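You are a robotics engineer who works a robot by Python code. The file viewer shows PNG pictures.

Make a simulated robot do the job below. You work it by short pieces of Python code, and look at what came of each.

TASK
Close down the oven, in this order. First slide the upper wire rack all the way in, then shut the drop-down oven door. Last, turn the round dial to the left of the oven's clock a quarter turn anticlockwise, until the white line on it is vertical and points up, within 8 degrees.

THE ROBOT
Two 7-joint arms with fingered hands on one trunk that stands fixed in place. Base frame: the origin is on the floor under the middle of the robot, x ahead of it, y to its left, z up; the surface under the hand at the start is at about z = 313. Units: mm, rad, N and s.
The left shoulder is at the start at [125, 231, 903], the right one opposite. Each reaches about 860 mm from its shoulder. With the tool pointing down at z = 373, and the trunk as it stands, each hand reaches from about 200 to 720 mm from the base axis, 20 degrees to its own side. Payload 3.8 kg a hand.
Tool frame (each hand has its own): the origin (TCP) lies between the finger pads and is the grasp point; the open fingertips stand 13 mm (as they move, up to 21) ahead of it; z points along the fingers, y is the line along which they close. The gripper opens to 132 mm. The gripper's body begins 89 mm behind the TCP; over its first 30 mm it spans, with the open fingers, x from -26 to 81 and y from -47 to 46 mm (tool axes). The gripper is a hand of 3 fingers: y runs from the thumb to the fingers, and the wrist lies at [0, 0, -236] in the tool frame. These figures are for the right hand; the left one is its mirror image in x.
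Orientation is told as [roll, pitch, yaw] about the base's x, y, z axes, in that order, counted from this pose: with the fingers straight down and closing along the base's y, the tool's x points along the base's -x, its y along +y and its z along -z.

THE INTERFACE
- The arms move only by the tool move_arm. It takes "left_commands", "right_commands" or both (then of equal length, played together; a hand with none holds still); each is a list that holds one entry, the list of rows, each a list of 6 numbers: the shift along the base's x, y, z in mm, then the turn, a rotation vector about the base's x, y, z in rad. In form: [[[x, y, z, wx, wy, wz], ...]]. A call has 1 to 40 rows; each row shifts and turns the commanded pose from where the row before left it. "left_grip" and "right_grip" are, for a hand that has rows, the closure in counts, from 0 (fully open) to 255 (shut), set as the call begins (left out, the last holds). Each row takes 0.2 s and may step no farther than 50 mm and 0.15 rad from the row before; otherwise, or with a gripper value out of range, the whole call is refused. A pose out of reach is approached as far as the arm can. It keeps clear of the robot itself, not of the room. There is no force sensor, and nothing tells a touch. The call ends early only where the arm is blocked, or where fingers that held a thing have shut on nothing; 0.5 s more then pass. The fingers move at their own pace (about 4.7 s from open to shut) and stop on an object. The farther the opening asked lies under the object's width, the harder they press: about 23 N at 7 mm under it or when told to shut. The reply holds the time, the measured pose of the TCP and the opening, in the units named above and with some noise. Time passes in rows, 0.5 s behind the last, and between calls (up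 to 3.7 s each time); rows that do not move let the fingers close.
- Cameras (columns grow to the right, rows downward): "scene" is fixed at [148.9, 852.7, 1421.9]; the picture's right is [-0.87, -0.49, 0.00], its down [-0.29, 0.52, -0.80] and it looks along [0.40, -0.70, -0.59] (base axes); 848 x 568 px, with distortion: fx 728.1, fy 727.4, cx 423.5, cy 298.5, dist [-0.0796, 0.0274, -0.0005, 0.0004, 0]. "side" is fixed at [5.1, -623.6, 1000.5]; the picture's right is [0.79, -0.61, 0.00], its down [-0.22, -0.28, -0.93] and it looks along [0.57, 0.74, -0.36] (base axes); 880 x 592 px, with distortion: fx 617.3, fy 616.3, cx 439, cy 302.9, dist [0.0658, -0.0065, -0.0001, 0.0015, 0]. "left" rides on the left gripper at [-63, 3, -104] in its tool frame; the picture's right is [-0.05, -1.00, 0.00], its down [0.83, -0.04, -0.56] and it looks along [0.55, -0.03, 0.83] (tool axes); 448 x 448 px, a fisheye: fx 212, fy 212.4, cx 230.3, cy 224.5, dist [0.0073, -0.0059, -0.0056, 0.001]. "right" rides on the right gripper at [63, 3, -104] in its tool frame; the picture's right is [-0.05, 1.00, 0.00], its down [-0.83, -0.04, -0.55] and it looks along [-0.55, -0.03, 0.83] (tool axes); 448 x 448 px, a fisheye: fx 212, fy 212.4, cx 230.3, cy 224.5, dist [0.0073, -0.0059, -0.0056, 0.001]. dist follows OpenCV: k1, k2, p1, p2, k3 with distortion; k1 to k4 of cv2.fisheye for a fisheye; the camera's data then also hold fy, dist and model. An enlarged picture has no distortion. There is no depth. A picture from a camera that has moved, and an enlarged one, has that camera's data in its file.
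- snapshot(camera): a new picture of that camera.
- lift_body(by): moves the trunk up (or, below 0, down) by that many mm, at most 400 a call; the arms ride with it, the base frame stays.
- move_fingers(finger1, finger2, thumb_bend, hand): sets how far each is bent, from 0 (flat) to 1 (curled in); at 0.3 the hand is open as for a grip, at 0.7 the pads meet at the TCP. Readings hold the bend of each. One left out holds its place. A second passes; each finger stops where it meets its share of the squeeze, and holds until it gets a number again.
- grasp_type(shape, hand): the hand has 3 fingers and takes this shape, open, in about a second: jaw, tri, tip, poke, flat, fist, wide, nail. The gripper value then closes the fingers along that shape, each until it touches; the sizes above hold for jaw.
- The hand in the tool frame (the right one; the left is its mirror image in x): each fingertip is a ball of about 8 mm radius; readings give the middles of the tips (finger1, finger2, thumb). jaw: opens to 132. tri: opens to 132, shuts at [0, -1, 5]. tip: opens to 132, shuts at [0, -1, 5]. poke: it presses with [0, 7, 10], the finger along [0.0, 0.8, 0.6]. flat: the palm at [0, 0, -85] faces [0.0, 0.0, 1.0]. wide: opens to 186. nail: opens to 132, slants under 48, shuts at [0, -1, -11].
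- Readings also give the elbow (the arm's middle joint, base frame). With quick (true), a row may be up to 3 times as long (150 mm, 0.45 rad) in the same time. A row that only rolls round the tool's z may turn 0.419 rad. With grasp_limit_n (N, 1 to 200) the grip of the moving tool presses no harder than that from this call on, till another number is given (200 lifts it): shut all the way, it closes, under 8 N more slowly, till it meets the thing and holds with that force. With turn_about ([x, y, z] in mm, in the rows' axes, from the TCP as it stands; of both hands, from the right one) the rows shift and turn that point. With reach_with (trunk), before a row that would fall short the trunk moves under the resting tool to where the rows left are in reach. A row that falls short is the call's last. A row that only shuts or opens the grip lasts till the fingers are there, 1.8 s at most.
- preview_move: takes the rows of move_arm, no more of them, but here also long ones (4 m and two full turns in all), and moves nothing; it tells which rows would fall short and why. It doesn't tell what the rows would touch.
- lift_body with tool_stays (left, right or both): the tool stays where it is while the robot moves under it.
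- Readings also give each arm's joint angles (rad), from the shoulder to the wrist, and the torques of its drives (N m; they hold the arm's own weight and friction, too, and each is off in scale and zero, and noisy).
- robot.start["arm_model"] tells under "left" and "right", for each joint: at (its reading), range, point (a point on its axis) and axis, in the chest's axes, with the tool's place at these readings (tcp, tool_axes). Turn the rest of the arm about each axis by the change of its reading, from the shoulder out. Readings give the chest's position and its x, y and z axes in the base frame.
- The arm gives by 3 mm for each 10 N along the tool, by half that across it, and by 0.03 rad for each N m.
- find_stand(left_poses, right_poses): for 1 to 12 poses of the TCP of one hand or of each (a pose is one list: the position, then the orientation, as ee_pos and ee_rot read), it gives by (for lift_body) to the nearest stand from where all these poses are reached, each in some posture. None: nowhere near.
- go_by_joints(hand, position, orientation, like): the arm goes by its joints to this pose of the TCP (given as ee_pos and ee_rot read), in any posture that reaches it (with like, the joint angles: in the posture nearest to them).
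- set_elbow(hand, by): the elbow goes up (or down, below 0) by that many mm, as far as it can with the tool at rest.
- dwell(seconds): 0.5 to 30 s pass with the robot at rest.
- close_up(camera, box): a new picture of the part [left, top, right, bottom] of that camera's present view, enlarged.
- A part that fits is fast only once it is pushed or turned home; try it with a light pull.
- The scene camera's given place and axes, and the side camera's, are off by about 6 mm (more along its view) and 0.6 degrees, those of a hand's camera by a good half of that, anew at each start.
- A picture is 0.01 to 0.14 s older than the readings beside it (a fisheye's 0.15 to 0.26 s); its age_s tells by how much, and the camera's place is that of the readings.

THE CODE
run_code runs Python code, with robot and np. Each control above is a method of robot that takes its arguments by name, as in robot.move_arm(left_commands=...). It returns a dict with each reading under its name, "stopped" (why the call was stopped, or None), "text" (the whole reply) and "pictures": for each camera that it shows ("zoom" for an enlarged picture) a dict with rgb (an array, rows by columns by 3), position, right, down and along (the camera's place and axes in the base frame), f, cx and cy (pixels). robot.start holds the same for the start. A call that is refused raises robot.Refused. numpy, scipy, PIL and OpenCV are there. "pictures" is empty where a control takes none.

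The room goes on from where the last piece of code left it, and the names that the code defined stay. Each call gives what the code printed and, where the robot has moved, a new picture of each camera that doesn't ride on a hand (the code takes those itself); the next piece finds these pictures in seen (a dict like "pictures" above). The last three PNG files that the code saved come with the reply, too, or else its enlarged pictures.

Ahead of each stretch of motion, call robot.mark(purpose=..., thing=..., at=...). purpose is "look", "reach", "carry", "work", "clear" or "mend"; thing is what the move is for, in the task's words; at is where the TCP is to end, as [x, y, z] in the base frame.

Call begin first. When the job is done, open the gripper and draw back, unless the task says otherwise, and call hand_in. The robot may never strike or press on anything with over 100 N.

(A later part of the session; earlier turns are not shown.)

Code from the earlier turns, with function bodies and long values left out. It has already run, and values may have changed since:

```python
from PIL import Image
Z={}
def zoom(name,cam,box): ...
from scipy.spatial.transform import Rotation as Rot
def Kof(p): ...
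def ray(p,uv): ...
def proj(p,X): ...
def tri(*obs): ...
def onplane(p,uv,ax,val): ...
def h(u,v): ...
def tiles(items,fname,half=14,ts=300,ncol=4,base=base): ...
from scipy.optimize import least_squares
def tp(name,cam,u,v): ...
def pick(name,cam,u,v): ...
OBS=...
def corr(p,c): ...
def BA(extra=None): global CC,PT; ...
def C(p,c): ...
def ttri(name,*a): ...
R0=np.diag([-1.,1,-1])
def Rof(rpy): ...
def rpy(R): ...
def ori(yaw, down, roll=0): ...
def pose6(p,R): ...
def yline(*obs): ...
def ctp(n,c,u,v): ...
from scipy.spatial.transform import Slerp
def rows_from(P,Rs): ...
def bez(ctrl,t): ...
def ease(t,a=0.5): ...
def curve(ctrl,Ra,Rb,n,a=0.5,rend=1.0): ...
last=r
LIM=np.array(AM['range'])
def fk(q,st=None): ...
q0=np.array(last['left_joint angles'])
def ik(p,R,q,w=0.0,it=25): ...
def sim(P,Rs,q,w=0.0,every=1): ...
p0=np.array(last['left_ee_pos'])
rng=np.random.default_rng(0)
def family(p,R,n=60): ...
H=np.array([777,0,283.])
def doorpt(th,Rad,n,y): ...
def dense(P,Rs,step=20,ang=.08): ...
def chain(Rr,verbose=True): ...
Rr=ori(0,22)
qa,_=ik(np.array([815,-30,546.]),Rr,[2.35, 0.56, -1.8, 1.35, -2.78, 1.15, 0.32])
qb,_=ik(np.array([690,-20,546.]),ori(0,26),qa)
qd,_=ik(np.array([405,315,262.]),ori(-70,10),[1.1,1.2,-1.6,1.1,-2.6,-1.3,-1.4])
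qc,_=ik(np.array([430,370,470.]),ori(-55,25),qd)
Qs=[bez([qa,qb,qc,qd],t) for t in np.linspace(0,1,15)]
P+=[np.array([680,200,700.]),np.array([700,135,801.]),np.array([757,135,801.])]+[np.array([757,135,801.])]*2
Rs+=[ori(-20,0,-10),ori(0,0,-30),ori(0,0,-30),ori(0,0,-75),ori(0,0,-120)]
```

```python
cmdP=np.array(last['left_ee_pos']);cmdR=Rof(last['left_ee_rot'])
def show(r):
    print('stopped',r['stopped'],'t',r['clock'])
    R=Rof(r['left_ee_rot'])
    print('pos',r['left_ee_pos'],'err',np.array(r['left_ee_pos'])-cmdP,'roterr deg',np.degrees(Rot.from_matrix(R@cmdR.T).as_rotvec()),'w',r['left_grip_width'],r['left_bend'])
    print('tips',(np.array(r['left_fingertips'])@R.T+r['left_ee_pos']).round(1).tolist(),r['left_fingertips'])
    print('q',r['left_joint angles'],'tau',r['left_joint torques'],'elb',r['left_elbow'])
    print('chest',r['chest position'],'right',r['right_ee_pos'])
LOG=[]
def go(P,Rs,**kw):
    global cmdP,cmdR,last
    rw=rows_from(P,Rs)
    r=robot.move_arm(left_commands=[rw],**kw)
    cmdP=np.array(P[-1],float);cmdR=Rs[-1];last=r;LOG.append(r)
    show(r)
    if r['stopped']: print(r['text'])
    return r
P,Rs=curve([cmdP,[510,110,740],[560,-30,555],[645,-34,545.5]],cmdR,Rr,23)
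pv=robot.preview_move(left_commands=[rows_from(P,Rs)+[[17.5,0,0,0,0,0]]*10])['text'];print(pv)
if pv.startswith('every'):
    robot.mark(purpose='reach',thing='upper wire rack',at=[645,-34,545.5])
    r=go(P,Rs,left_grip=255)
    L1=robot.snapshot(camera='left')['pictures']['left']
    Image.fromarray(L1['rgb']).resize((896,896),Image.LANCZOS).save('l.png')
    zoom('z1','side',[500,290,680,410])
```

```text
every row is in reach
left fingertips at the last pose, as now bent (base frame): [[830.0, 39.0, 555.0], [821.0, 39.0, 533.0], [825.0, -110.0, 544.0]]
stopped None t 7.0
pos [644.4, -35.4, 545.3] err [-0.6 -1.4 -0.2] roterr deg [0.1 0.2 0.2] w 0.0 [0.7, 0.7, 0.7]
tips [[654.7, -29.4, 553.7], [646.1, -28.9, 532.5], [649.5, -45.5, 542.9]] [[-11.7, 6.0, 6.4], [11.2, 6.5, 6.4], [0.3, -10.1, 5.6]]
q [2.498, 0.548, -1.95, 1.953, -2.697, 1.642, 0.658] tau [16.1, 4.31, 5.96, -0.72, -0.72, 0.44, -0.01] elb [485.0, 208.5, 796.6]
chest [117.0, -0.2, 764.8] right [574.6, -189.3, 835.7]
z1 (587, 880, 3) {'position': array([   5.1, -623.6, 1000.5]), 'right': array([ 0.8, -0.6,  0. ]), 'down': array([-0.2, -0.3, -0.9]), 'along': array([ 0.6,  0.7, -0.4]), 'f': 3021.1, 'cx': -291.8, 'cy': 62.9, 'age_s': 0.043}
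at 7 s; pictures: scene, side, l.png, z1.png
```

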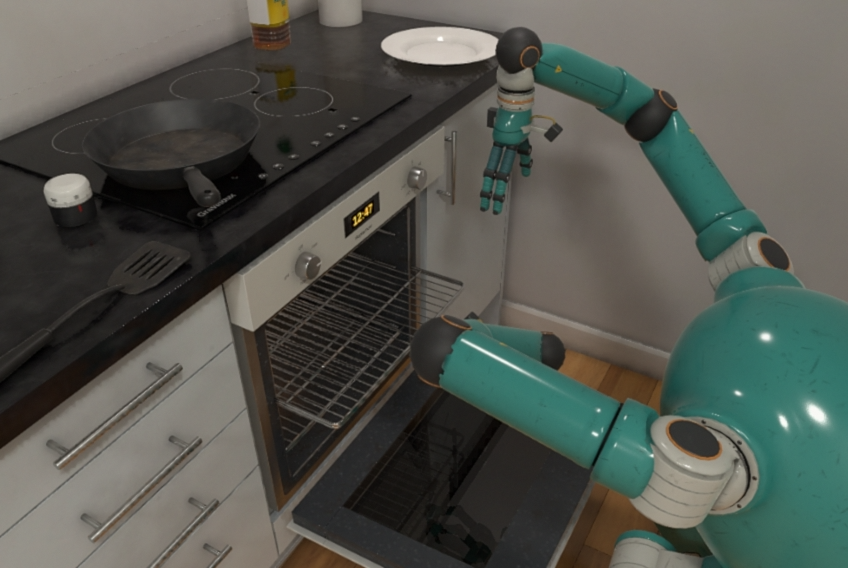

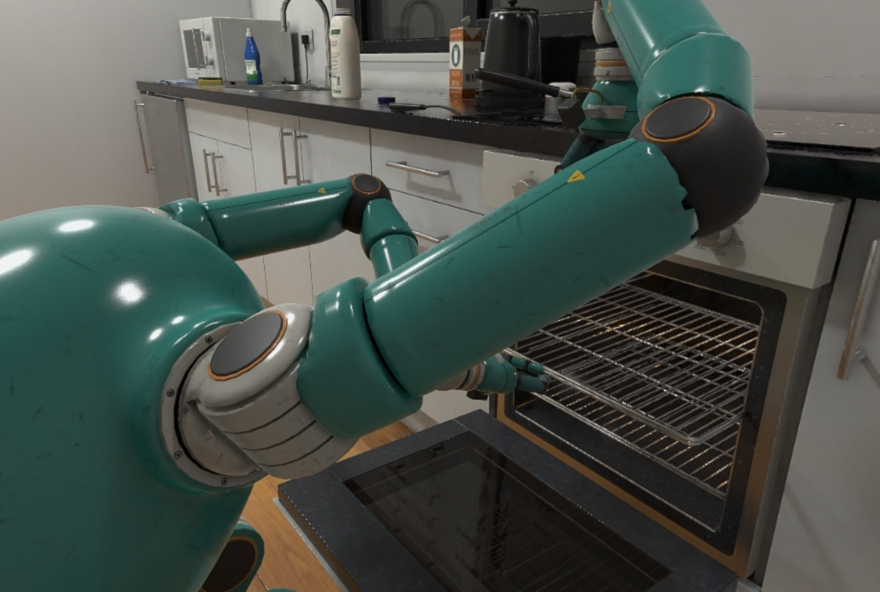

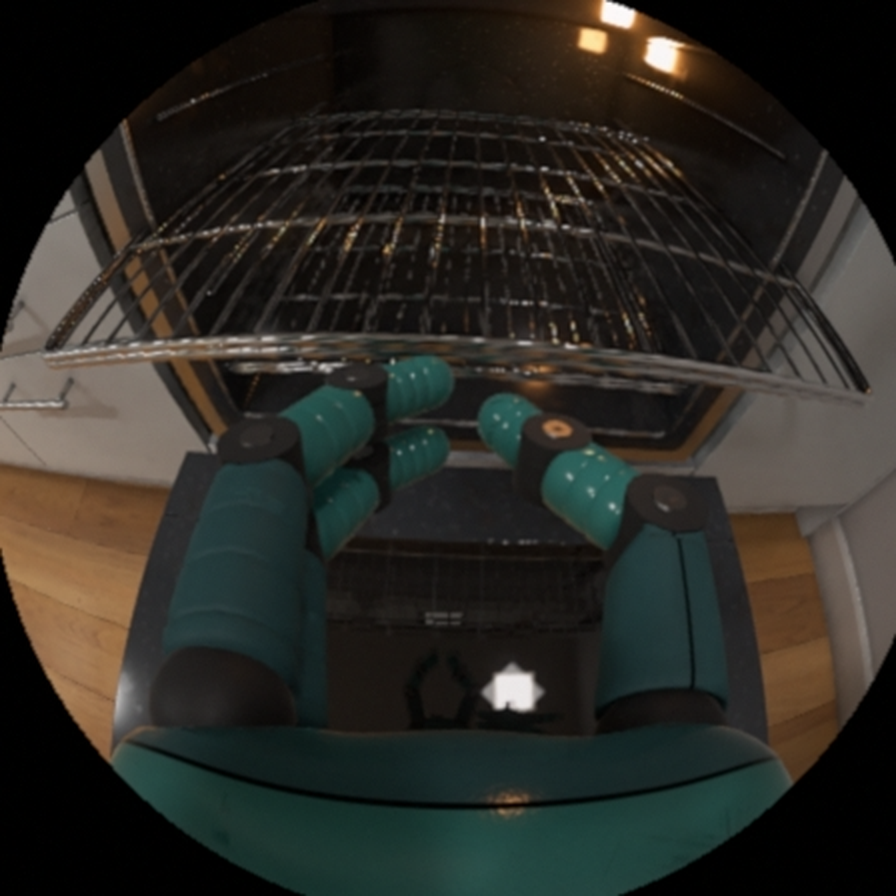

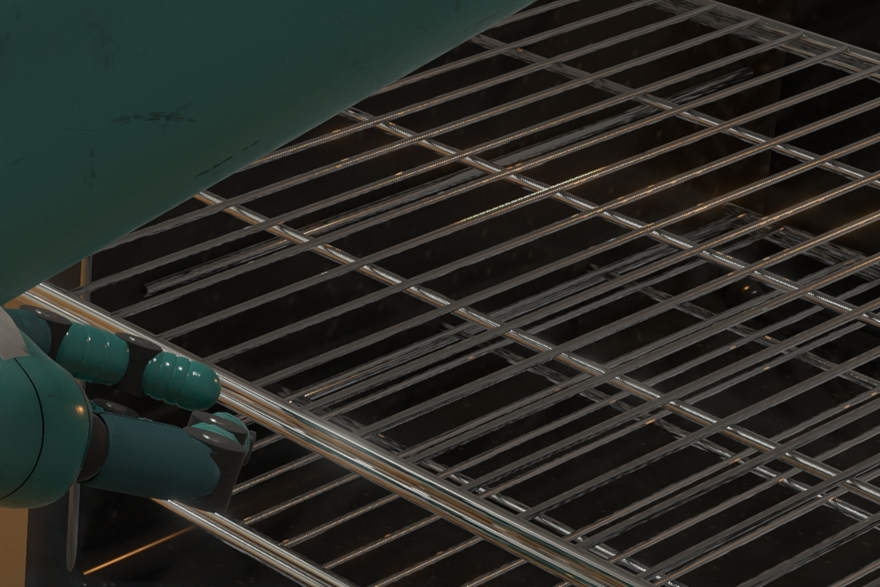

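```python
def tipsW(r): return np.array(r['left_fingertips'])@Rof(r['left_ee_rot']).T+r['left_ee_pos']
print('tips in side zoom',proj(C(Z['z1'],'side'),tipsW(last)))
print('tips in left',proj(C(L1,'left'),tipsW(last))*2+.5, proj(L1,tipsW(last))*2+.5)
print('bar',yline((C(L1,'left'),h(460,348)),(C(Z['z1'],'side'),(400,481)),ctp('rkL','scene',1180,385),ctp('rkL','left',560,800),ctp('rkL','right',650,740)))
print('bar in left',proj(C(L1,'left'),[[683.2,-34,544.1],[830.7,-34,381.5],[830.7,100,381.5]])*2+.5)
zoom('z2','scene',[450,70,610,225])
zoom('z3','left',[170,130,290,250])
zoom('z4','side',[430,330,570,420])
```

```text
tips in side zoom [[210.2 406.5]
 [185.7 472.2]
 [233.1 460.6]]
tips in left [[441.9 390.2]
 [437.8 456.9]
 [494.7 430.8]] [[442.6 387.1]
 [438.8 453.3]
 [494.9 427.1]]
bar (array([683.1, 543. ]), array([ 1.1, -0.8, -0.2, -0.5,  0.4]))
bar in left [[459.4 348.6]
 [455.  373.3]
 [305.2 368.6]]
z2 (572, 848, 3) {'position': array([ 148.9,  852.7, 1421.9]), 'right': array([-0.9, -0.5,  0. ]), 'down': array([-0.3,  0.5, -0.8]), 'along': array([ 0.4, -0.7, -0.6]), 'f': 2636.4, 'cx': 34.3, 'cy': 838.1, 'age_s': 0.032}
z3 (448, 448, 3) {'position': array([572.7, -32.2, 643.6]), 'right': array([ 0., -1.,  0.]), 'down': array([-0.8, -0. , -0.6]), 'along': array([ 0.6, -0. , -0.8]), 'f': 717.6, 'cx': 224.9, 'cy': 355.4, 'age_s': 0.242}
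z4 (587, 880, 3) {'position': array([   5.1, -623.6, 1000.5]), 'right': array([ 0.8, -0.6,  0. ]), 'down': array([-0.2, -0.3, -0.9]), 'along': array([ 0.6,  0.7, -0.4]), 'f': 3894.1, 'cx': 56.9, 'cy': -161.1, 'age_s': 0.043}
at 7 s; pictures: z2.png, z3.png, z4.png
```

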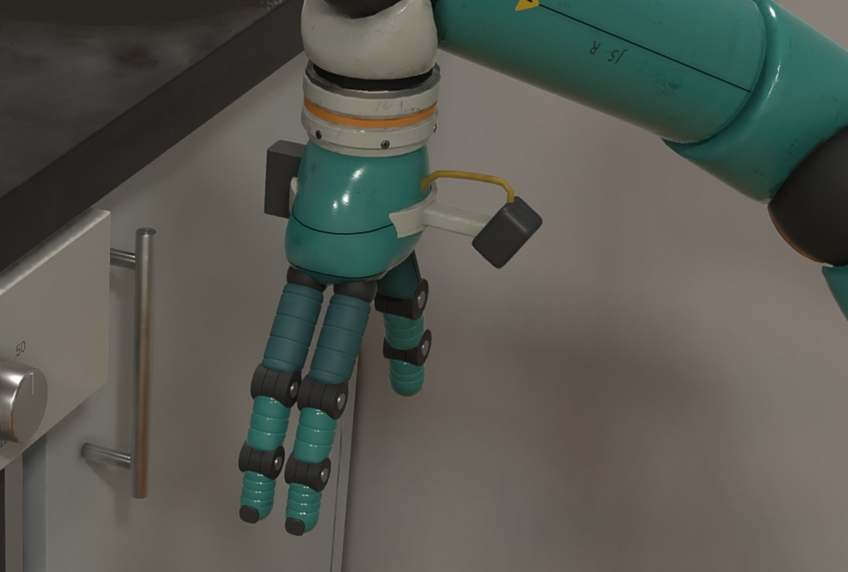

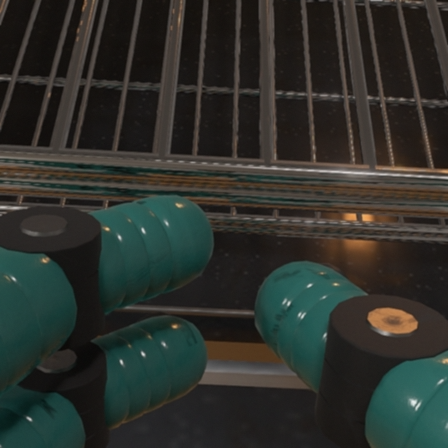

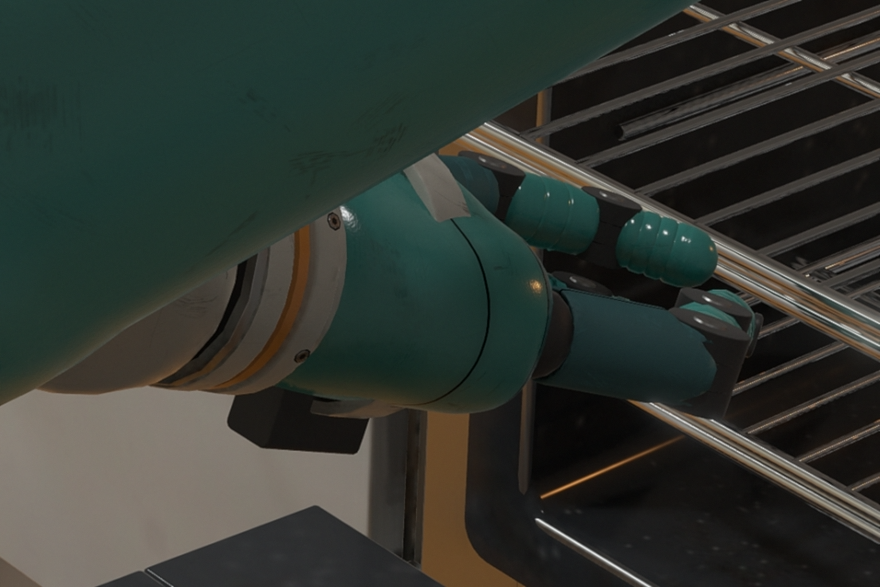

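```python
RT=np.array(last['right_fingertips'])@Rof(last['right_ee_rot']).T+last['right_ee_pos']
print(RT,proj(C(Z['z2'],'scene'),RT),proj(Z['z2'],RT))
LT=tipsW(last); Rl=Rof(last['left_ee_rot'])
KNOWN={'rt0':RT[0]+[0,0,2],'rt1':RT[1]+[0,0,2],'rt2':RT[2]+[0,0,2],'lt0':LT[0]+Rl@[0,2.5,-.7],'lt1':LT[1]+Rl@[0,2.5,-.7],'lt2':LT[2]+Rl@[0,-1,-1]}
OBS+=[('rt0','scene',Z['z2'],(301,519)),('rt1','scene',Z['z2'],(255,507)),('rt2','scene',Z['z2'],(406,379)),
('lt0','side',Z['z4'],(686,256)),('lt0','left',Z['z3'],(170,240)),('lt1','left',Z['z3'],(170,353)),('lt2','left',Z['z3'],(296,302))]
BA()
print('bar',yline((C(Z['z3'],'left'),(225,187)),(C(Z['z1'],'side'),(400,481)),ctp('rkL','scene',1180,385),ctp('rkL','left',560,800),ctp('rkL','right',650,740)))
print('lower bar',yline((C(L1,'left'),h(305,367)),ctp('lrL','scene',200,106),ctp('lrL','side',560,196),ctp('lrL','left',780,160),ctp('lrR','left',60,445),ctp('lrR','right',520,463)))
```

```text
[[ 562.7 -114.7  829.5]
 [ 587.  -115.   830.3]
 [ 574.3 -264.3  831.9]] [[297.5 524. ]
 [249.7 509.1]
 [405.3 383.5]] [[288.5 520.2]
 [240.7 505.6]
 [396.  379.3]]
cost 26.799748993718456 196
scene [-4.3 -1.9 -6.7] [-0.12, -0.01, -0.45]
side [ 0.5 -0.3 -4.5] [-0.19, -0.4, -0.41]
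left [-0.1  1.3  2.5] [0.25, 0.1, -0.25]
right [-2.  -0.5 -1.5] [0.03, -0.34, 0.1]
clkBR [776.  -89.2 782.6]
clkTL [775.7  20.4 822. ]
clkTR [776.3 -89.  822. ]
dFL [316.1 248.7 322.2]
dFR [ 317.2 -318.7  321.5]
dHL [774.  247.6 311. ]
dHR [ 775.5 -319.2  311.4]
light [774.8 114.  810.6]
lt0 [653.9 -25.8 555.1]
lt1 [646.1 -26.1 533.3]
lt2 [649.9 -47.2 544.4]
off [774.7 135.7 823.1]
panBL [774.8 261.6 752.2]
panBR [ 777.8 -331.4  751.7]
panTR [ 778.1 -331.3  852.7]
rt0 [ 562.3 -114.9  831.5]
rt1 [ 585.6 -115.   831.2]
rt2 [ 574.8 -264.1  833.9]
wFL [409.6 189.2 321.9]
wFR [ 409.9 -260.8  327.9]
wHL [698.3 190.7 313.3]
bar (array([684.3, 538.4]), array([ 0.5, -0.4,  0.2, -0.9,  0.6]))
lower bar (array([832.7, 377.1]), array([ 1.6, -1.1, -0.7, -1.1, -0.4,  1.8]))
at 7 s; pictures: none, as the robot has not moved
```

```python
xs=[645,652,660,668,677,688,701,715,730,745,760,774,786,796,804,809,812]
P=[cmdP]+[np.array([x,-34,543 if x==652 else 541.5]) for x in xs[1:]]
robot.mark(purpose='work',thing='upper wire rack',at=[816,-34,541.5])
r=go(P,[Rr]*len(P))
def lsnap(name='l.png'):
    p=robot.snapshot(camera='left')['pictures']['left']
    Image.fromarray(p['rgb']).resize((896,896),Image.LANCZOS).save(name); return p
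L2=lsnap()
zoom('z1','side',[490,270,770,460])
```

```text
stopped None t 10.7
pos [814.1, -34.4, 542.1] err [ 2.1 -0.4  0.6] roterr deg [0.1 0.3 0.2] w 0.0 [0.72, 0.72, 0.72]
tips [[821.9, -30.1, 551.4], [813.1, -30.7, 529.1], [815.9, -38.3, 541.9]] [[-11.6, 4.3, 3.7], [12.4, 3.7, 4.0], [-0.5, -3.9, 1.7]]
q [2.438, 0.518, -1.95, 1.333, -2.695, 1.121, 0.419] tau [19.5, 6.29, 5.62, -1.74, -0.88, 0.29, 0.0] elb [484.7, 202.4, 774.3]
chest [116.9, -0.3, 765.0] right [574.6, -189.2, 835.7]
z1 (587, 880, 3) {'position': array([   5.1, -623.6, 1000.5]), 'right': array([ 0.8, -0.6,  0. ]), 'down': array([-0.2, -0.3, -0.9]), 'along': array([ 0.6,  0.7, -0.4]), 'f': 1911.1, 'cx': -140.7, 'cy': 101.8, 'age_s': 0.028}
at 11 s; pictures: scene, side, l.png, z1.png
```

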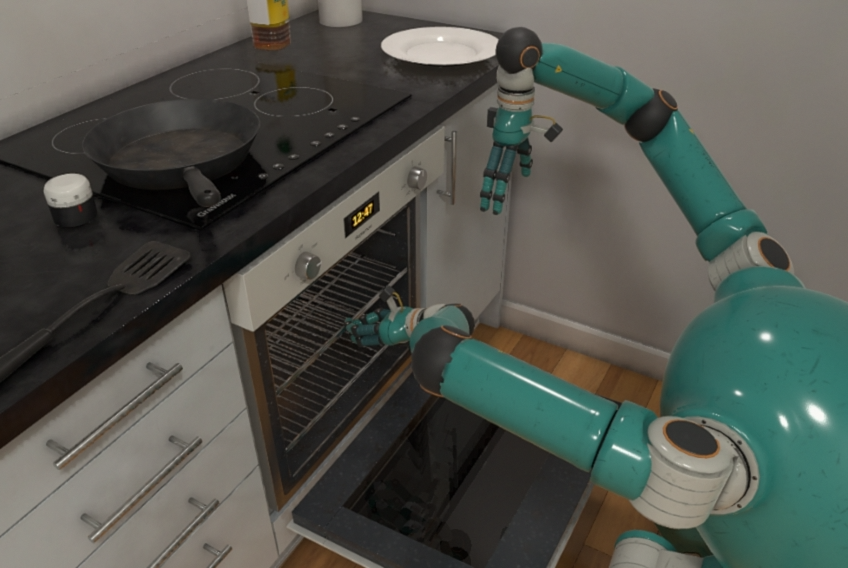

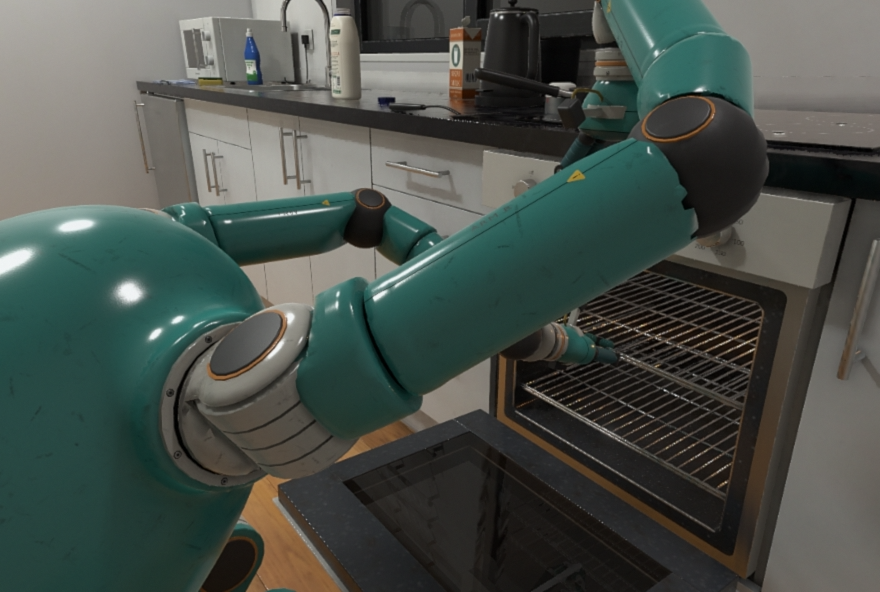

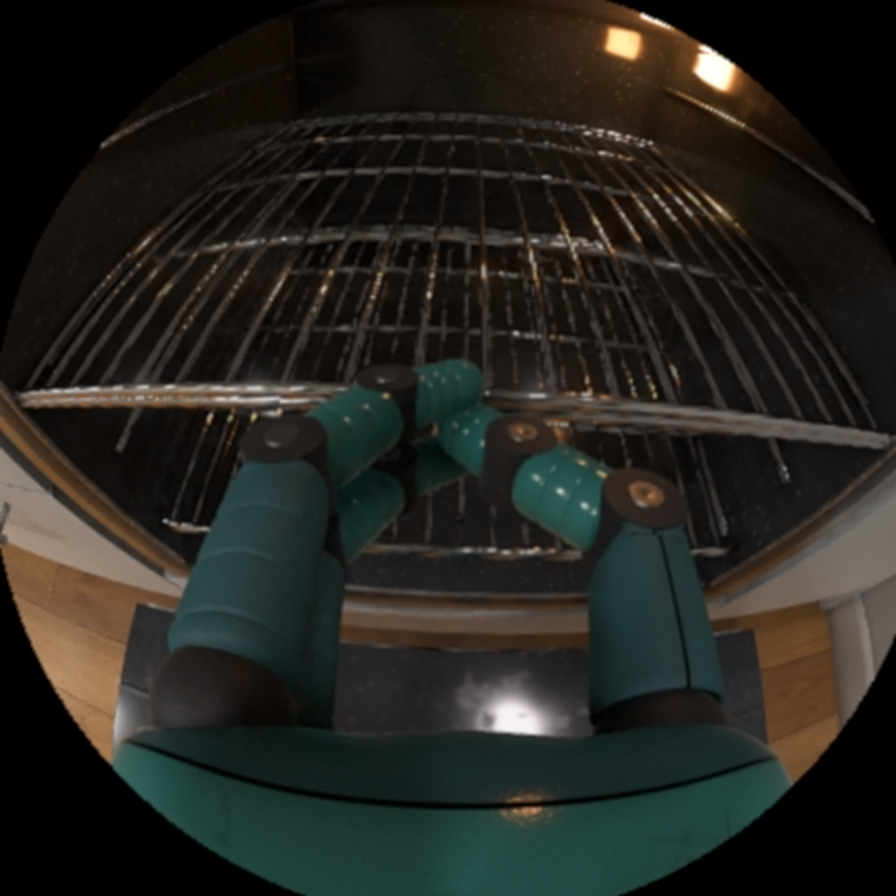

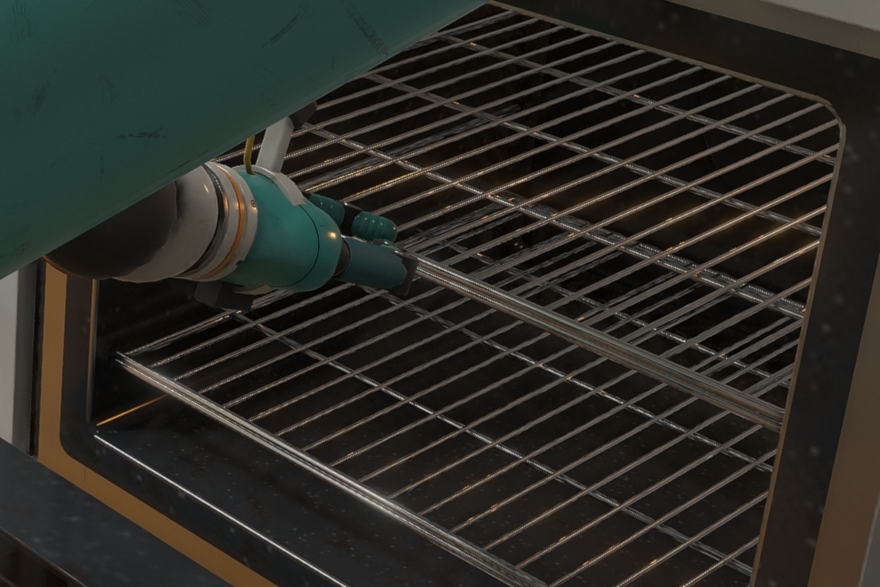

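```python
z1=C(Z['z1'],'side');l2=C(L2,'left')
print('upper',yline((z1,(600,344)),(l2,h(250,393)),(l2,h(650,412))))
print('lower',yline((z1,(300,461)),(l2,h(440,551)),(l2,h(540,553))))
print(onplane(z1,(600,344),2,538.4),onplane(l2,h(250,393),2,538.4),onplane(l2,h(650,412),2,538.4))
zoom('za','left',[240,170,360,290])
zoom('zb','side',[610,340,757,438])
zoom('zc','scene',[270,280,412,375])
```

```text
upper (array([826.1, 538.4]), array([-0., -0.,  0.]))
lower (array([840.8, 368.9]), array([-0. , -0.3,  0.3]))
[ 826.2 -163.4  538.4] [826.1  34.9 538.4] [826.2 -97.1 538.4]
za (448, 448, 3) {'position': array([740.8, -31.9, 639.2]), 'right': array([ 0., -1.,  0.]), 'down': array([-0.8, -0. , -0.6]), 'along': array([ 0.6, -0. , -0.8]), 'f': 656.1, 'cx': -30.1, 'cy': 202.4, 'age_s': 0.26}
zb (587, 880, 3) {'position': array([   5.1, -623.6, 1000.5]), 'right': array([ 0.8, -0.6,  0. ]), 'down': array([-0.2, -0.3, -0.9]), 'along': array([ 0.6,  0.7, -0.4]), 'f': 3708.9, 'cx': -1006.4, 'cy': -219.3, 'age_s': 0.028}
zc (572, 848, 3) {'position': array([ 148.9,  852.7, 1421.9]), 'right': array([-0.9, -0.5,  0. ]), 'down': array([-0.3,  0.5, -0.8]), 'along': array([ 0.4, -0.7, -0.6]), 'f': 4325.3, 'cx': 916.2, 'cy': 112.2, 'age_s': 0.05}
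at 11 s; pictures: za.png, zb.png, zc.png
```

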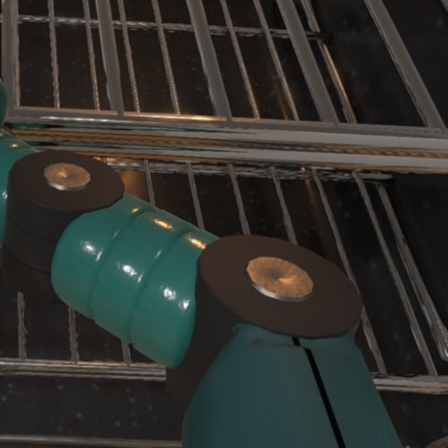

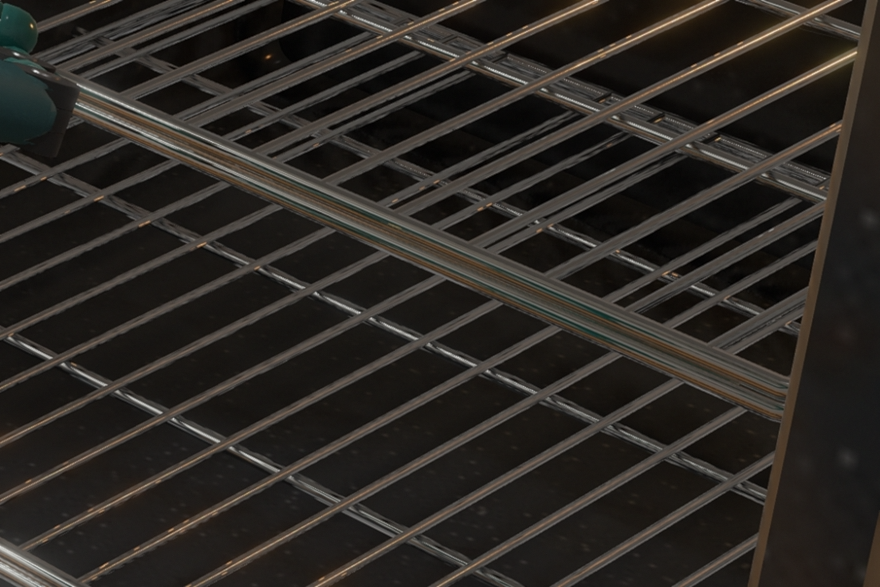

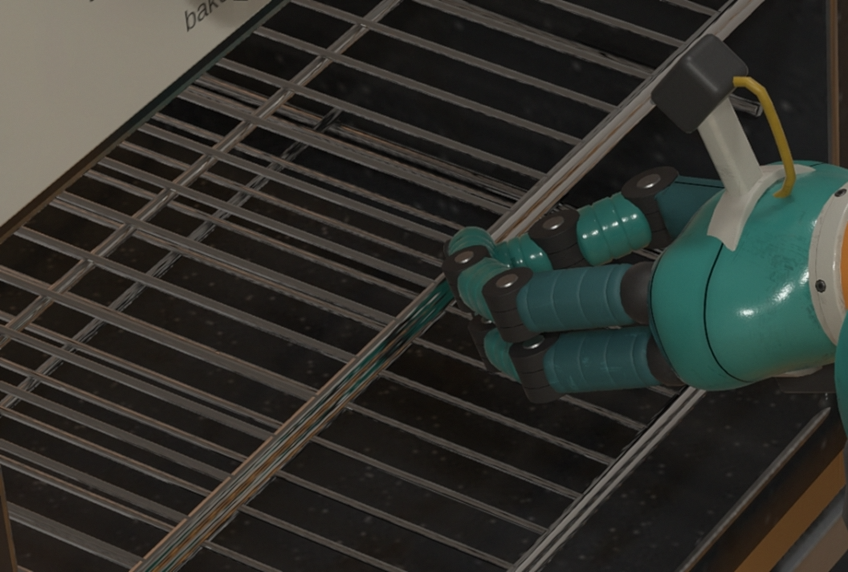

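```python
print('upper',yline((C(Z['zb'],'side'),(500,277)),(C(Z['zc'],'scene'),(300,427)),(C(Z['za'],'left'),(300,143))))
print('lower',yline((z1,(300,461)),(C(Z['zc'],'scene'),(600,497)),(C(Z['za'],'left'),(100,370))))
P=[cmdP]+[np.array([x,-34,541.5]) for x in [816,820,823,825]]
r=go(P,[Rr]*len(P))
zoom('za2','left',[240,170,360,290])
zoom('zb2','side',[610,340,757,438])
zoom('zc2','scene',[270,280,412,375])
```

```text
upper (array([823.8, 540.7]), array([ 0. ,  0.1, -0.1]))
lower (array([838.2, 369.7]), array([ 0.9, -2.3,  1.5]))
stopped None t 12.0
pos [824.2, -35.3, 543.7] err [-0.8 -1.3  2.2] roterr deg [0.2 0.3 0.3] w 0.4 [0.72, 0.72, 0.73]
tips [[832.0, -31.0, 553.0], [824.4, -30.3, 531.1], [824.0, -38.5, 543.7]] [[-11.6, 4.3, 3.7], [11.6, 5.0, 5.0], [0.1, -3.2, -0.2]]
q [2.431, 0.508, -1.944, 1.279, -2.688, 1.086, 0.396] tau [19.52, 5.37, 5.51, -2.69, -1.02, 0.0, 0.02] elb [482.2, 199.1, 771.0]
chest [116.8, -0.3, 765.0] right [574.5, -189.3, 835.7]
za2 (448, 448, 3) {'position': array([752.6, -33. , 640.1]), 'right': array([ 0., -1.,  0.]), 'down': array([-0.8, -0. , -0.6]), 'along': array([ 0.6, -0. , -0.8]), 'f': 656.1, 'cx': -30.1, 'cy': 202.4, 'age_s': 0.255}
zb2 (587, 880, 3) {'position': array([   5.1, -623.6, 1000.5]), 'right': array([ 0.8, -0.6,  0. ]), 'down': array([-0.2, -0.3, -0.9]), 'along': array([ 0.6,  0.7, -0.4]), 'f': 3708.9, 'cx': -1006.4, 'cy': -219.3, 'age_s': 0.022}
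zc2 (572, 848, 3) {'position': array([ 148.9,  852.7, 1421.9]), 'right': array([-0.9, -0.5,  0. ]), 'down': array([-0.3,  0.5, -0.8]), 'along': array([ 0.4, -0.7, -0.6]), 'f': 4325.3, 'cx': 916.2, 'cy': 112.2, 'age_s': 0.045}
at 12 s; pictures: scene, side, za2.png, zb2.png, zc2.png
```

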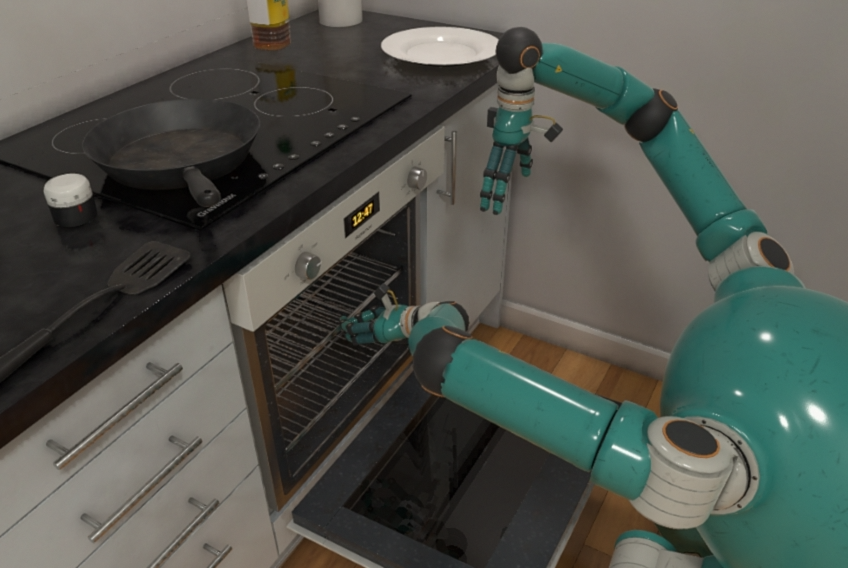

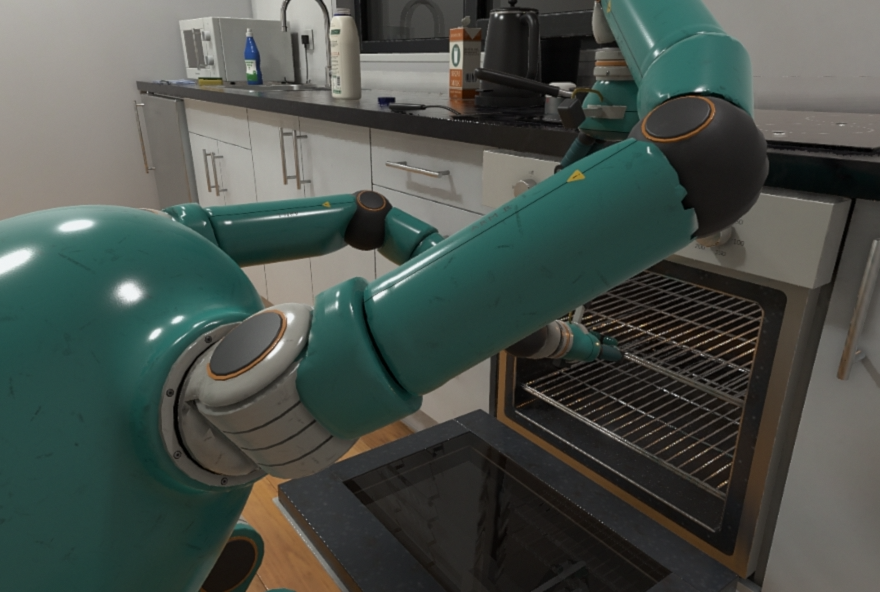

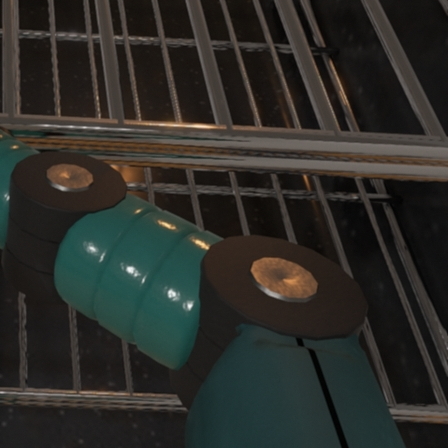

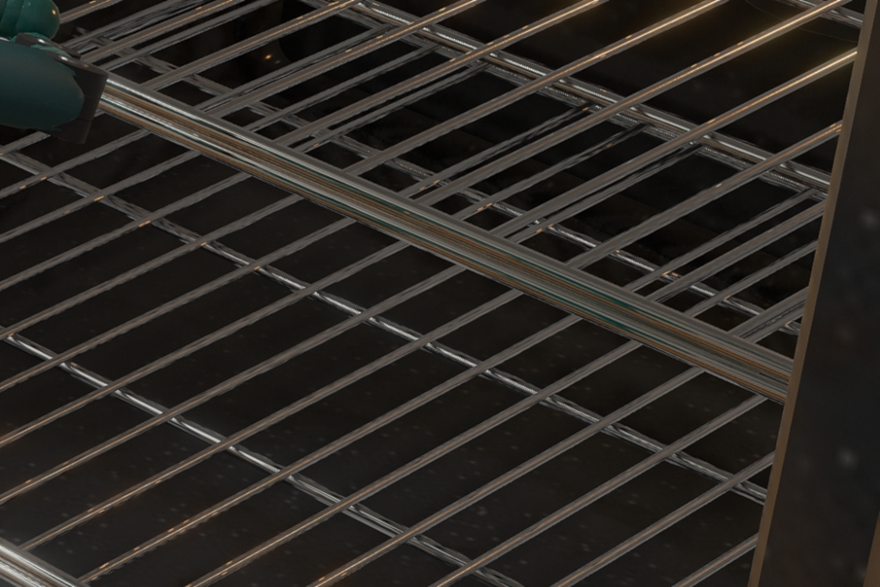

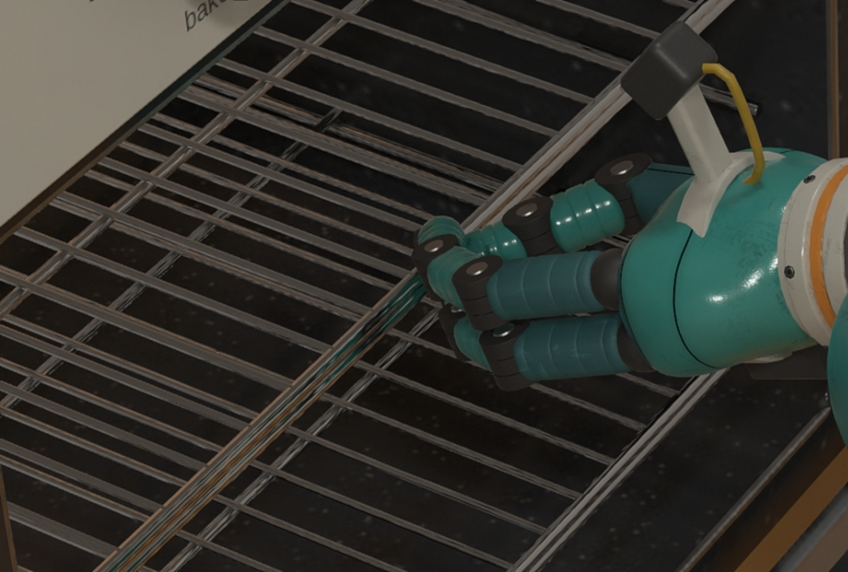

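```python
print('upper',yline((C(Z['zb2'],'side'),(500,256)),(C(Z['zc2'],'scene'),(300,397)),(C(Z['za2'],'left'),(300,148))))
print('upper fixed cams',yline((C(Z['zb2'],'side'),(500,256)),(C(Z['zc2'],'scene'),(300,397))))
print('lower fixed cams',yline((C(Z['zb2'],'side'),(30,567)),(C(Z['zc2'],'scene'),(600,495))))
def wrench(ra,rb):
    q=np.array(rb['left_joint angles']);x,R,pts,axs=fk(q,rb)
    J=np.cross(axs,(x-pts)/1000)
    return np.linalg.lstsq(J,np.array(rb['left_joint torques'])-ra['left_joint torques'],rcond=None)[0]
print(wrench(LOG[-2],LOG[-1]))
```

```text
upper (array([833.6, 541.2]), array([-0.2, -1.1,  1.3]))
upper fixed cams (array([831.4, 542.2]), array([0., 0.]))
lower fixed cams (array([827.6, 382.7]), array([ 0., -0.]))
[ 6.3 -3.3 -2.3]
at 12 s; pictures: none, as the robot has not moved
```

```python
P=[cmdP]+[np.array([x,-34,541.5]) for x in [827,829]]
r=go(P,[Rr]*len(P))
print(wrench(LOG[-2],LOG[-1]))
zoom('zb3','side',[610,340,757,438])
```

```text
stopped None t 12.9
pos [825.5, -35.6, 542.3] err [-3.5 -1.6  0.8] roterr deg [ 0.1  0.4 -0.1] w 2.2 [0.73, 0.73, 0.73]
tips [[832.8, -33.7, 553.4], [823.9, -33.8, 531.1], [824.1, -36.8, 543.1]] [[-13.0, 1.9, 2.5], [11.0, 1.8, 2.8], [-0.2, -1.2, -1.6]]
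q [2.428, 0.503, -1.943, 1.264, -2.684, 1.072, 0.389] tau [19.8, 8.37, 5.14, -4.89, -0.96, 0.67, -0.04] elb [487.6, 197.4, 771.8]
chest [116.8, -0.4, 765.0] right [574.5, -189.4, 835.7]
[4.6 2.4 0.1]
zb3 (587, 880, 3) {'position': array([   5.1, -623.6, 1000.5]), 'right': array([ 0.8, -0.6,  0. ]), 'down': array([-0.2, -0.3, -0.9]), 'along': array([ 0.6,  0.7, -0.4]), 'f': 3708.9, 'cx': -1006.4, 'cy': -219.3, 'age_s': 0.052}
at 13 s; pictures: scene, side, zb3.png
```

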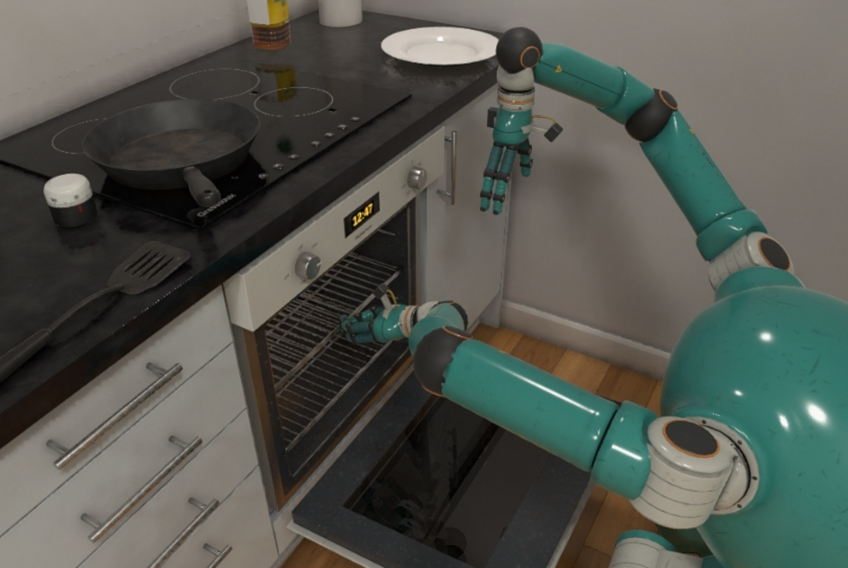

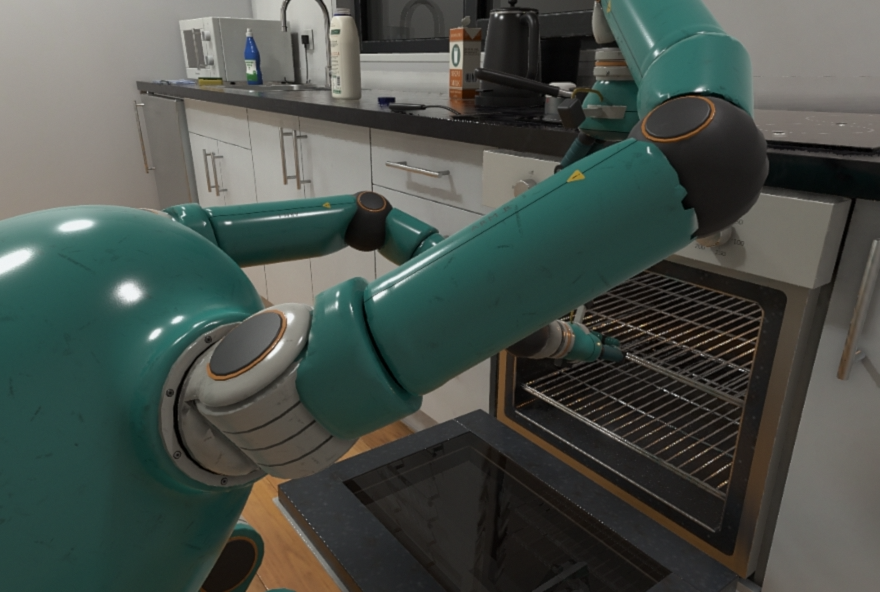

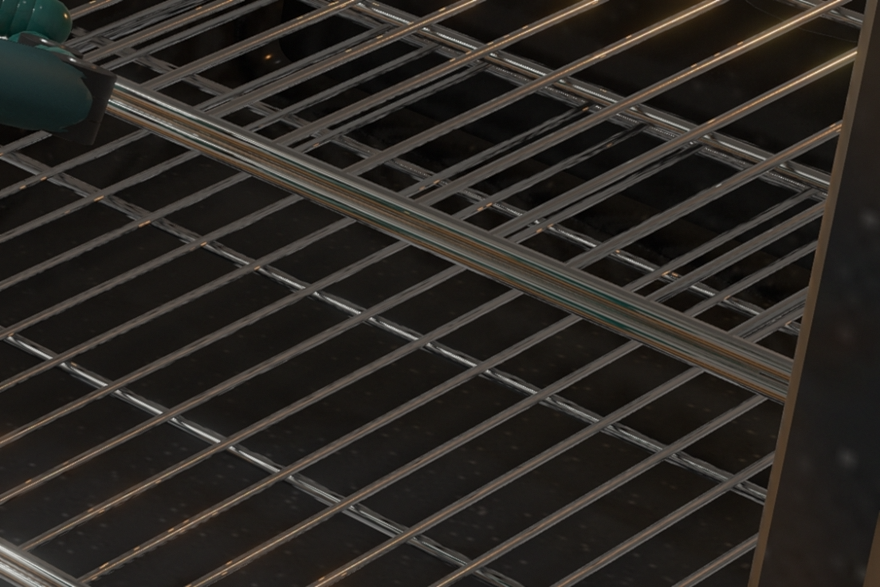

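```python
Rl=Rof(LOG[1]['left_ee_rot']);pl=np.array(LOG[1]['left_ee_pos'])
def intool(uv,x):
    o,d=ray(l2,uv);o=Rl.T@(o-pl);d=Rl.T@d;return o+d*(x-o[0])/d[0]
print([intool(h(*uv),x) for uv,x in [((282,437),-23),((388,377),-22),((645,493),-11),((523,432),-10)]])
H=np.array([779,0,278.])
qn=np.array(last['left_joint angles'])
Rd=ori(-70,10); pd=np.array([410,315,246.])
qa,_=ik(cmdP,cmdR,qn); qd,e=ik(pd,Rd,[1.15,1.2,-1.8,1.1,-2.45,-1.3,-1.4]);print(np.round(qd,2).tolist(),e)
ctrl=[cmdP,[690,-34,545],[600,120,520],[450,400,520],[400,340,300],pd]
N=26
P=[];Rs=[];Q=[]
Wt=np.array([1,1,1,1,3,1.5,2.])
for i in range(N+1):
    t=ease(i/N,.6);p=bez(ctrl,t)
    u=bez([[0],[0],[.2],[.85],[1],[1]],t)[0]
    Rref=Slerp([0,1],Rot.from_matrix([cmdR,Rd]))(min(1,max(0,u))).as_matrix()
    qref=qa*(1-u)+qd*u
    wo=0.25/max(1e-2,np.sin(np.pi*t))**2
    def res(q):
        x,R,_,_=fk(q); return np.r_[(x-p)*.5,wo*Rot.from_matrix(R@Rref.T).as_rotvec(),.3*Wt*(q-qref)*[.5,.3,.5,.3,1,.6,1]]
    q=least_squares(res,Q[-1] if Q else qa).x;Q.append(q)
    x,R,pts,_=fk(q);P.append(p);Rs.append(R)
    print(i,p,np.round(R[:,2],2).tolist(),np.round(R[2,1],2),np.round(q,2).tolist(),pts[3])
Rs[0]=cmdR;Rs[-1]=Rd
rw=np.array(rows_from(P,Rs));print(np.linalg.norm(rw[:,:3],axis=1),np.linalg.norm(rw[:,3:],axis=1).round(3).tolist())
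P2=list(P);R2=list(Rs)
for th in [0,15,30,45,60,75,90]:
    P2.append(doorpt(th,340,25,210));R2.append(ori(-70+th*45/90,10-th/9))
P2+=[np.array([680,200,700.]),np.array([700,135,801.]),np.array([757,135,801.])]+[np.array([757,135,801.])]*2
R2+=[ori(-20,0,-10),ori(0,0,-30),ori(0,0,-30),ori(0,0,-75),ori(0,0,-120)]
print(robot.preview_move(left_commands=[rows_from(P2,R2)])['text'])
```

```text
[array([-23. ,  30.9, -46.8]), array([-22. ,  16.8, -19.5]), array([-11. , -36.3, -42.5]), array([-10. , -14.1, -20. ])]
[1.14, 1.18, -1.78, 0.99, -2.45, -1.41, -1.4] 7.045964495397876e-16
0 [829.  -34.  541.5] [0.93, -0.0, -0.37] 0.0 [2.43, 0.51, -1.95, 1.26, -2.7, 1.07, 0.4] [486.7 199.7 770.3]
1 [816.9 -33.5 541.7] [0.93, -0.0, -0.37] -0.0 [2.43, 0.52, -1.94, 1.33, -2.71, 1.11, 0.42] [487.  204.7 773.6]
2 [802.3 -31.6 541.8] [0.93, -0.0, -0.37] -0.0 [2.44, 0.55, -1.94, 1.4, -2.72, 1.16, 0.44] [487.4 211.8 777. ]
3 [785.2 -27.5 541.5] [0.93, -0.01, -0.38] -0.0 [2.44, 0.58, -1.94, 1.49, -2.74, 1.21, 0.46] [487.8 221.6 780.1]
4 [766.  -20.3 540.9] [0.92, -0.02, -0.38] 0.0 [2.44, 0.62, -1.93, 1.6, -2.76, 1.26, 0.47] [487.8 235.4 782.6]
5 [744.9  -9.2 539.7] [0.91, -0.03, -0.41] 0.01 [2.43, 0.68, -1.9, 1.71, -2.76, 1.29, 0.44] [486.9 255.3 784.4]
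6 [722.1   6.5 537.9] [0.88, -0.06, -0.47] 0.03 [2.42, 0.78, -1.86, 1.84, -2.74, 1.29, 0.37] [483.1 285.3 786.2]
7 [697.7  26.9 535.1] [0.83, -0.14, -0.54] 0.01 [2.39, 0.92, -1.82, 1.97, -2.72, 1.21, 0.28] [472.4 329.4 788.8]
8 [672.1  52.2 531.2] [0.75, -0.26, -0.6] -0.04 [2.36, 1.1, -1.78, 2.1, -2.69, 1.04, 0.16] [448.9 384.6 790.8]
9 [645.5  81.8 525.8] [0.67, -0.39, -0.63] -0.12 [2.3, 1.3, -1.76, 2.18, -2.67, 0.8, 0.03] [412.1 439.4 789.6]
10 [618.2 114.7 518.6] [0.6, -0.5, -0.63] -0.2 [2.21, 1.49, -1.73, 2.23, -2.65, 0.55, -0.11] [367.  484.  787.4]
11 [590.7 149.7 509. ] [0.54, -0.6, -0.6] -0.26 [2.1, 1.65, -1.72, 2.24, -2.63, 0.29, -0.25] [321.7 514.5 788.6]
12 [563.5 185.1 496.8] [0.49, -0.67, -0.55] -0.29 [1.98, 1.77, -1.72, 2.21, -2.6, 0.03, -0.4] [284.  532.2 793.2]
13 [537.2 219.1 481.6] [0.45, -0.74, -0.5] -0.3 [1.85, 1.85, -1.73, 2.15, -2.58, -0.22, -0.56] [259.5 540.5 797.2]
14 [512.4 250.1 463.5] [0.43, -0.79, -0.44] -0.3 [1.72, 1.87, -1.75, 2.06, -2.56, -0.47, -0.72] [249.4 543.8 795.9]
15 [489.7 276.8 442.7] [0.41, -0.83, -0.38] -0.27 [1.58, 1.85, -1.75, 1.95, -2.53, -0.69, -0.87] [250.1 545.  785.6]
16 [469.6 298.2 419.6] [0.39, -0.86, -0.32] -0.23 [1.45, 1.79, -1.73, 1.82, -2.52, -0.88, -1.0] [255.5 545.1 765.5]
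17 [452.5 314.  395. ] [0.39, -0.88, -0.26] -0.18 [1.32, 1.7, -1.7, 1.69, -2.5, -1.04, -1.13] [259.9 544.1 737.6]
18 [438.5 324.3 369.8] [0.39, -0.9, -0.21] -0.13 [1.22, 1.61, -1.67, 1.57, -2.49, -1.15, -1.23] [261.1 541.3 707.1]
19 [427.6 329.7 345.2] [0.39, -0.9, -0.19] -0.07 [1.17, 1.53, -1.67, 1.46, -2.48, -1.23, -1.31] [261.7 536.3 679.4]
20 [419.7 331.3 322.2] [0.38, -0.91, -0.18] -0.03 [1.15, 1.45, -1.69, 1.36, -2.47, -1.28, -1.37] [264.2 529.1 655.7]
21 [414.3 330.1 301.6] [0.37, -0.91, -0.18] -0.01 [1.15, 1.38, -1.73, 1.26, -2.47, -1.32, -1.4] [267.8 520.5 635.2]
22 [411.  327.2 284. ] [0.35, -0.92, -0.18] -0.0 [1.15, 1.32, -1.76, 1.18, -2.46, -1.36, -1.41] [270.8 511.6 617.4]
23 [409.4 323.7 269.8] [0.34, -0.92, -0.17] -0.0 [1.15, 1.27, -1.77, 1.11, -2.46, -1.38, -1.41] [272.5 503.4 602.6]
24 [409.  320.3 259. ] [0.34, -0.92, -0.17] -0.0 [1.15, 1.23, -1.78, 1.06, -2.45, -1.39, -1.41] [273.2 496.5 591. ]
25 [409.3 317.3 251.2] [0.34, -0.93, -0.17] -0.0 [1.14, 1.2, -1.78, 1.02, -2.45, -1.4, -1.4] [273.3 491.2 582.6]
26 [410. 315. 246.] [0.34, -0.93, -0.17] 0.0 [1.14, 1.18, -1.78, 0.99, -2.45, -1.41, -1.4] [273.3 487.5 577. ]
[12.1 14.8 17.6 20.5 23.9 27.7 31.9 36.2 40.2 43.4 45.5 46.3 45.6 43.6
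 40.7 37.4 33.9 30.6 27.5 24.4 21.3 18.1 14.7 11.4  8.3  5.8] [0.001, 0.003, 0.007, 0.015, 0.039, 0.076, 0.121, 0.157, 0.158, 0.138, 0.117, 0.103, 0.096, 0.094, 0.095, 0.094, 0.09, 0.079, 0.062, 0.043, 0.028, 0.018, 0.011, 0.006, 0.003, 0.001]
every row is in reach
left fingertips at the last pose, as now bent (base frame): [[761.0, 143.0, 794.0], [761.0, 122.0, 806.0], [756.0, 134.0, 803.0]]
at 13 s; pictures: scene, side
```

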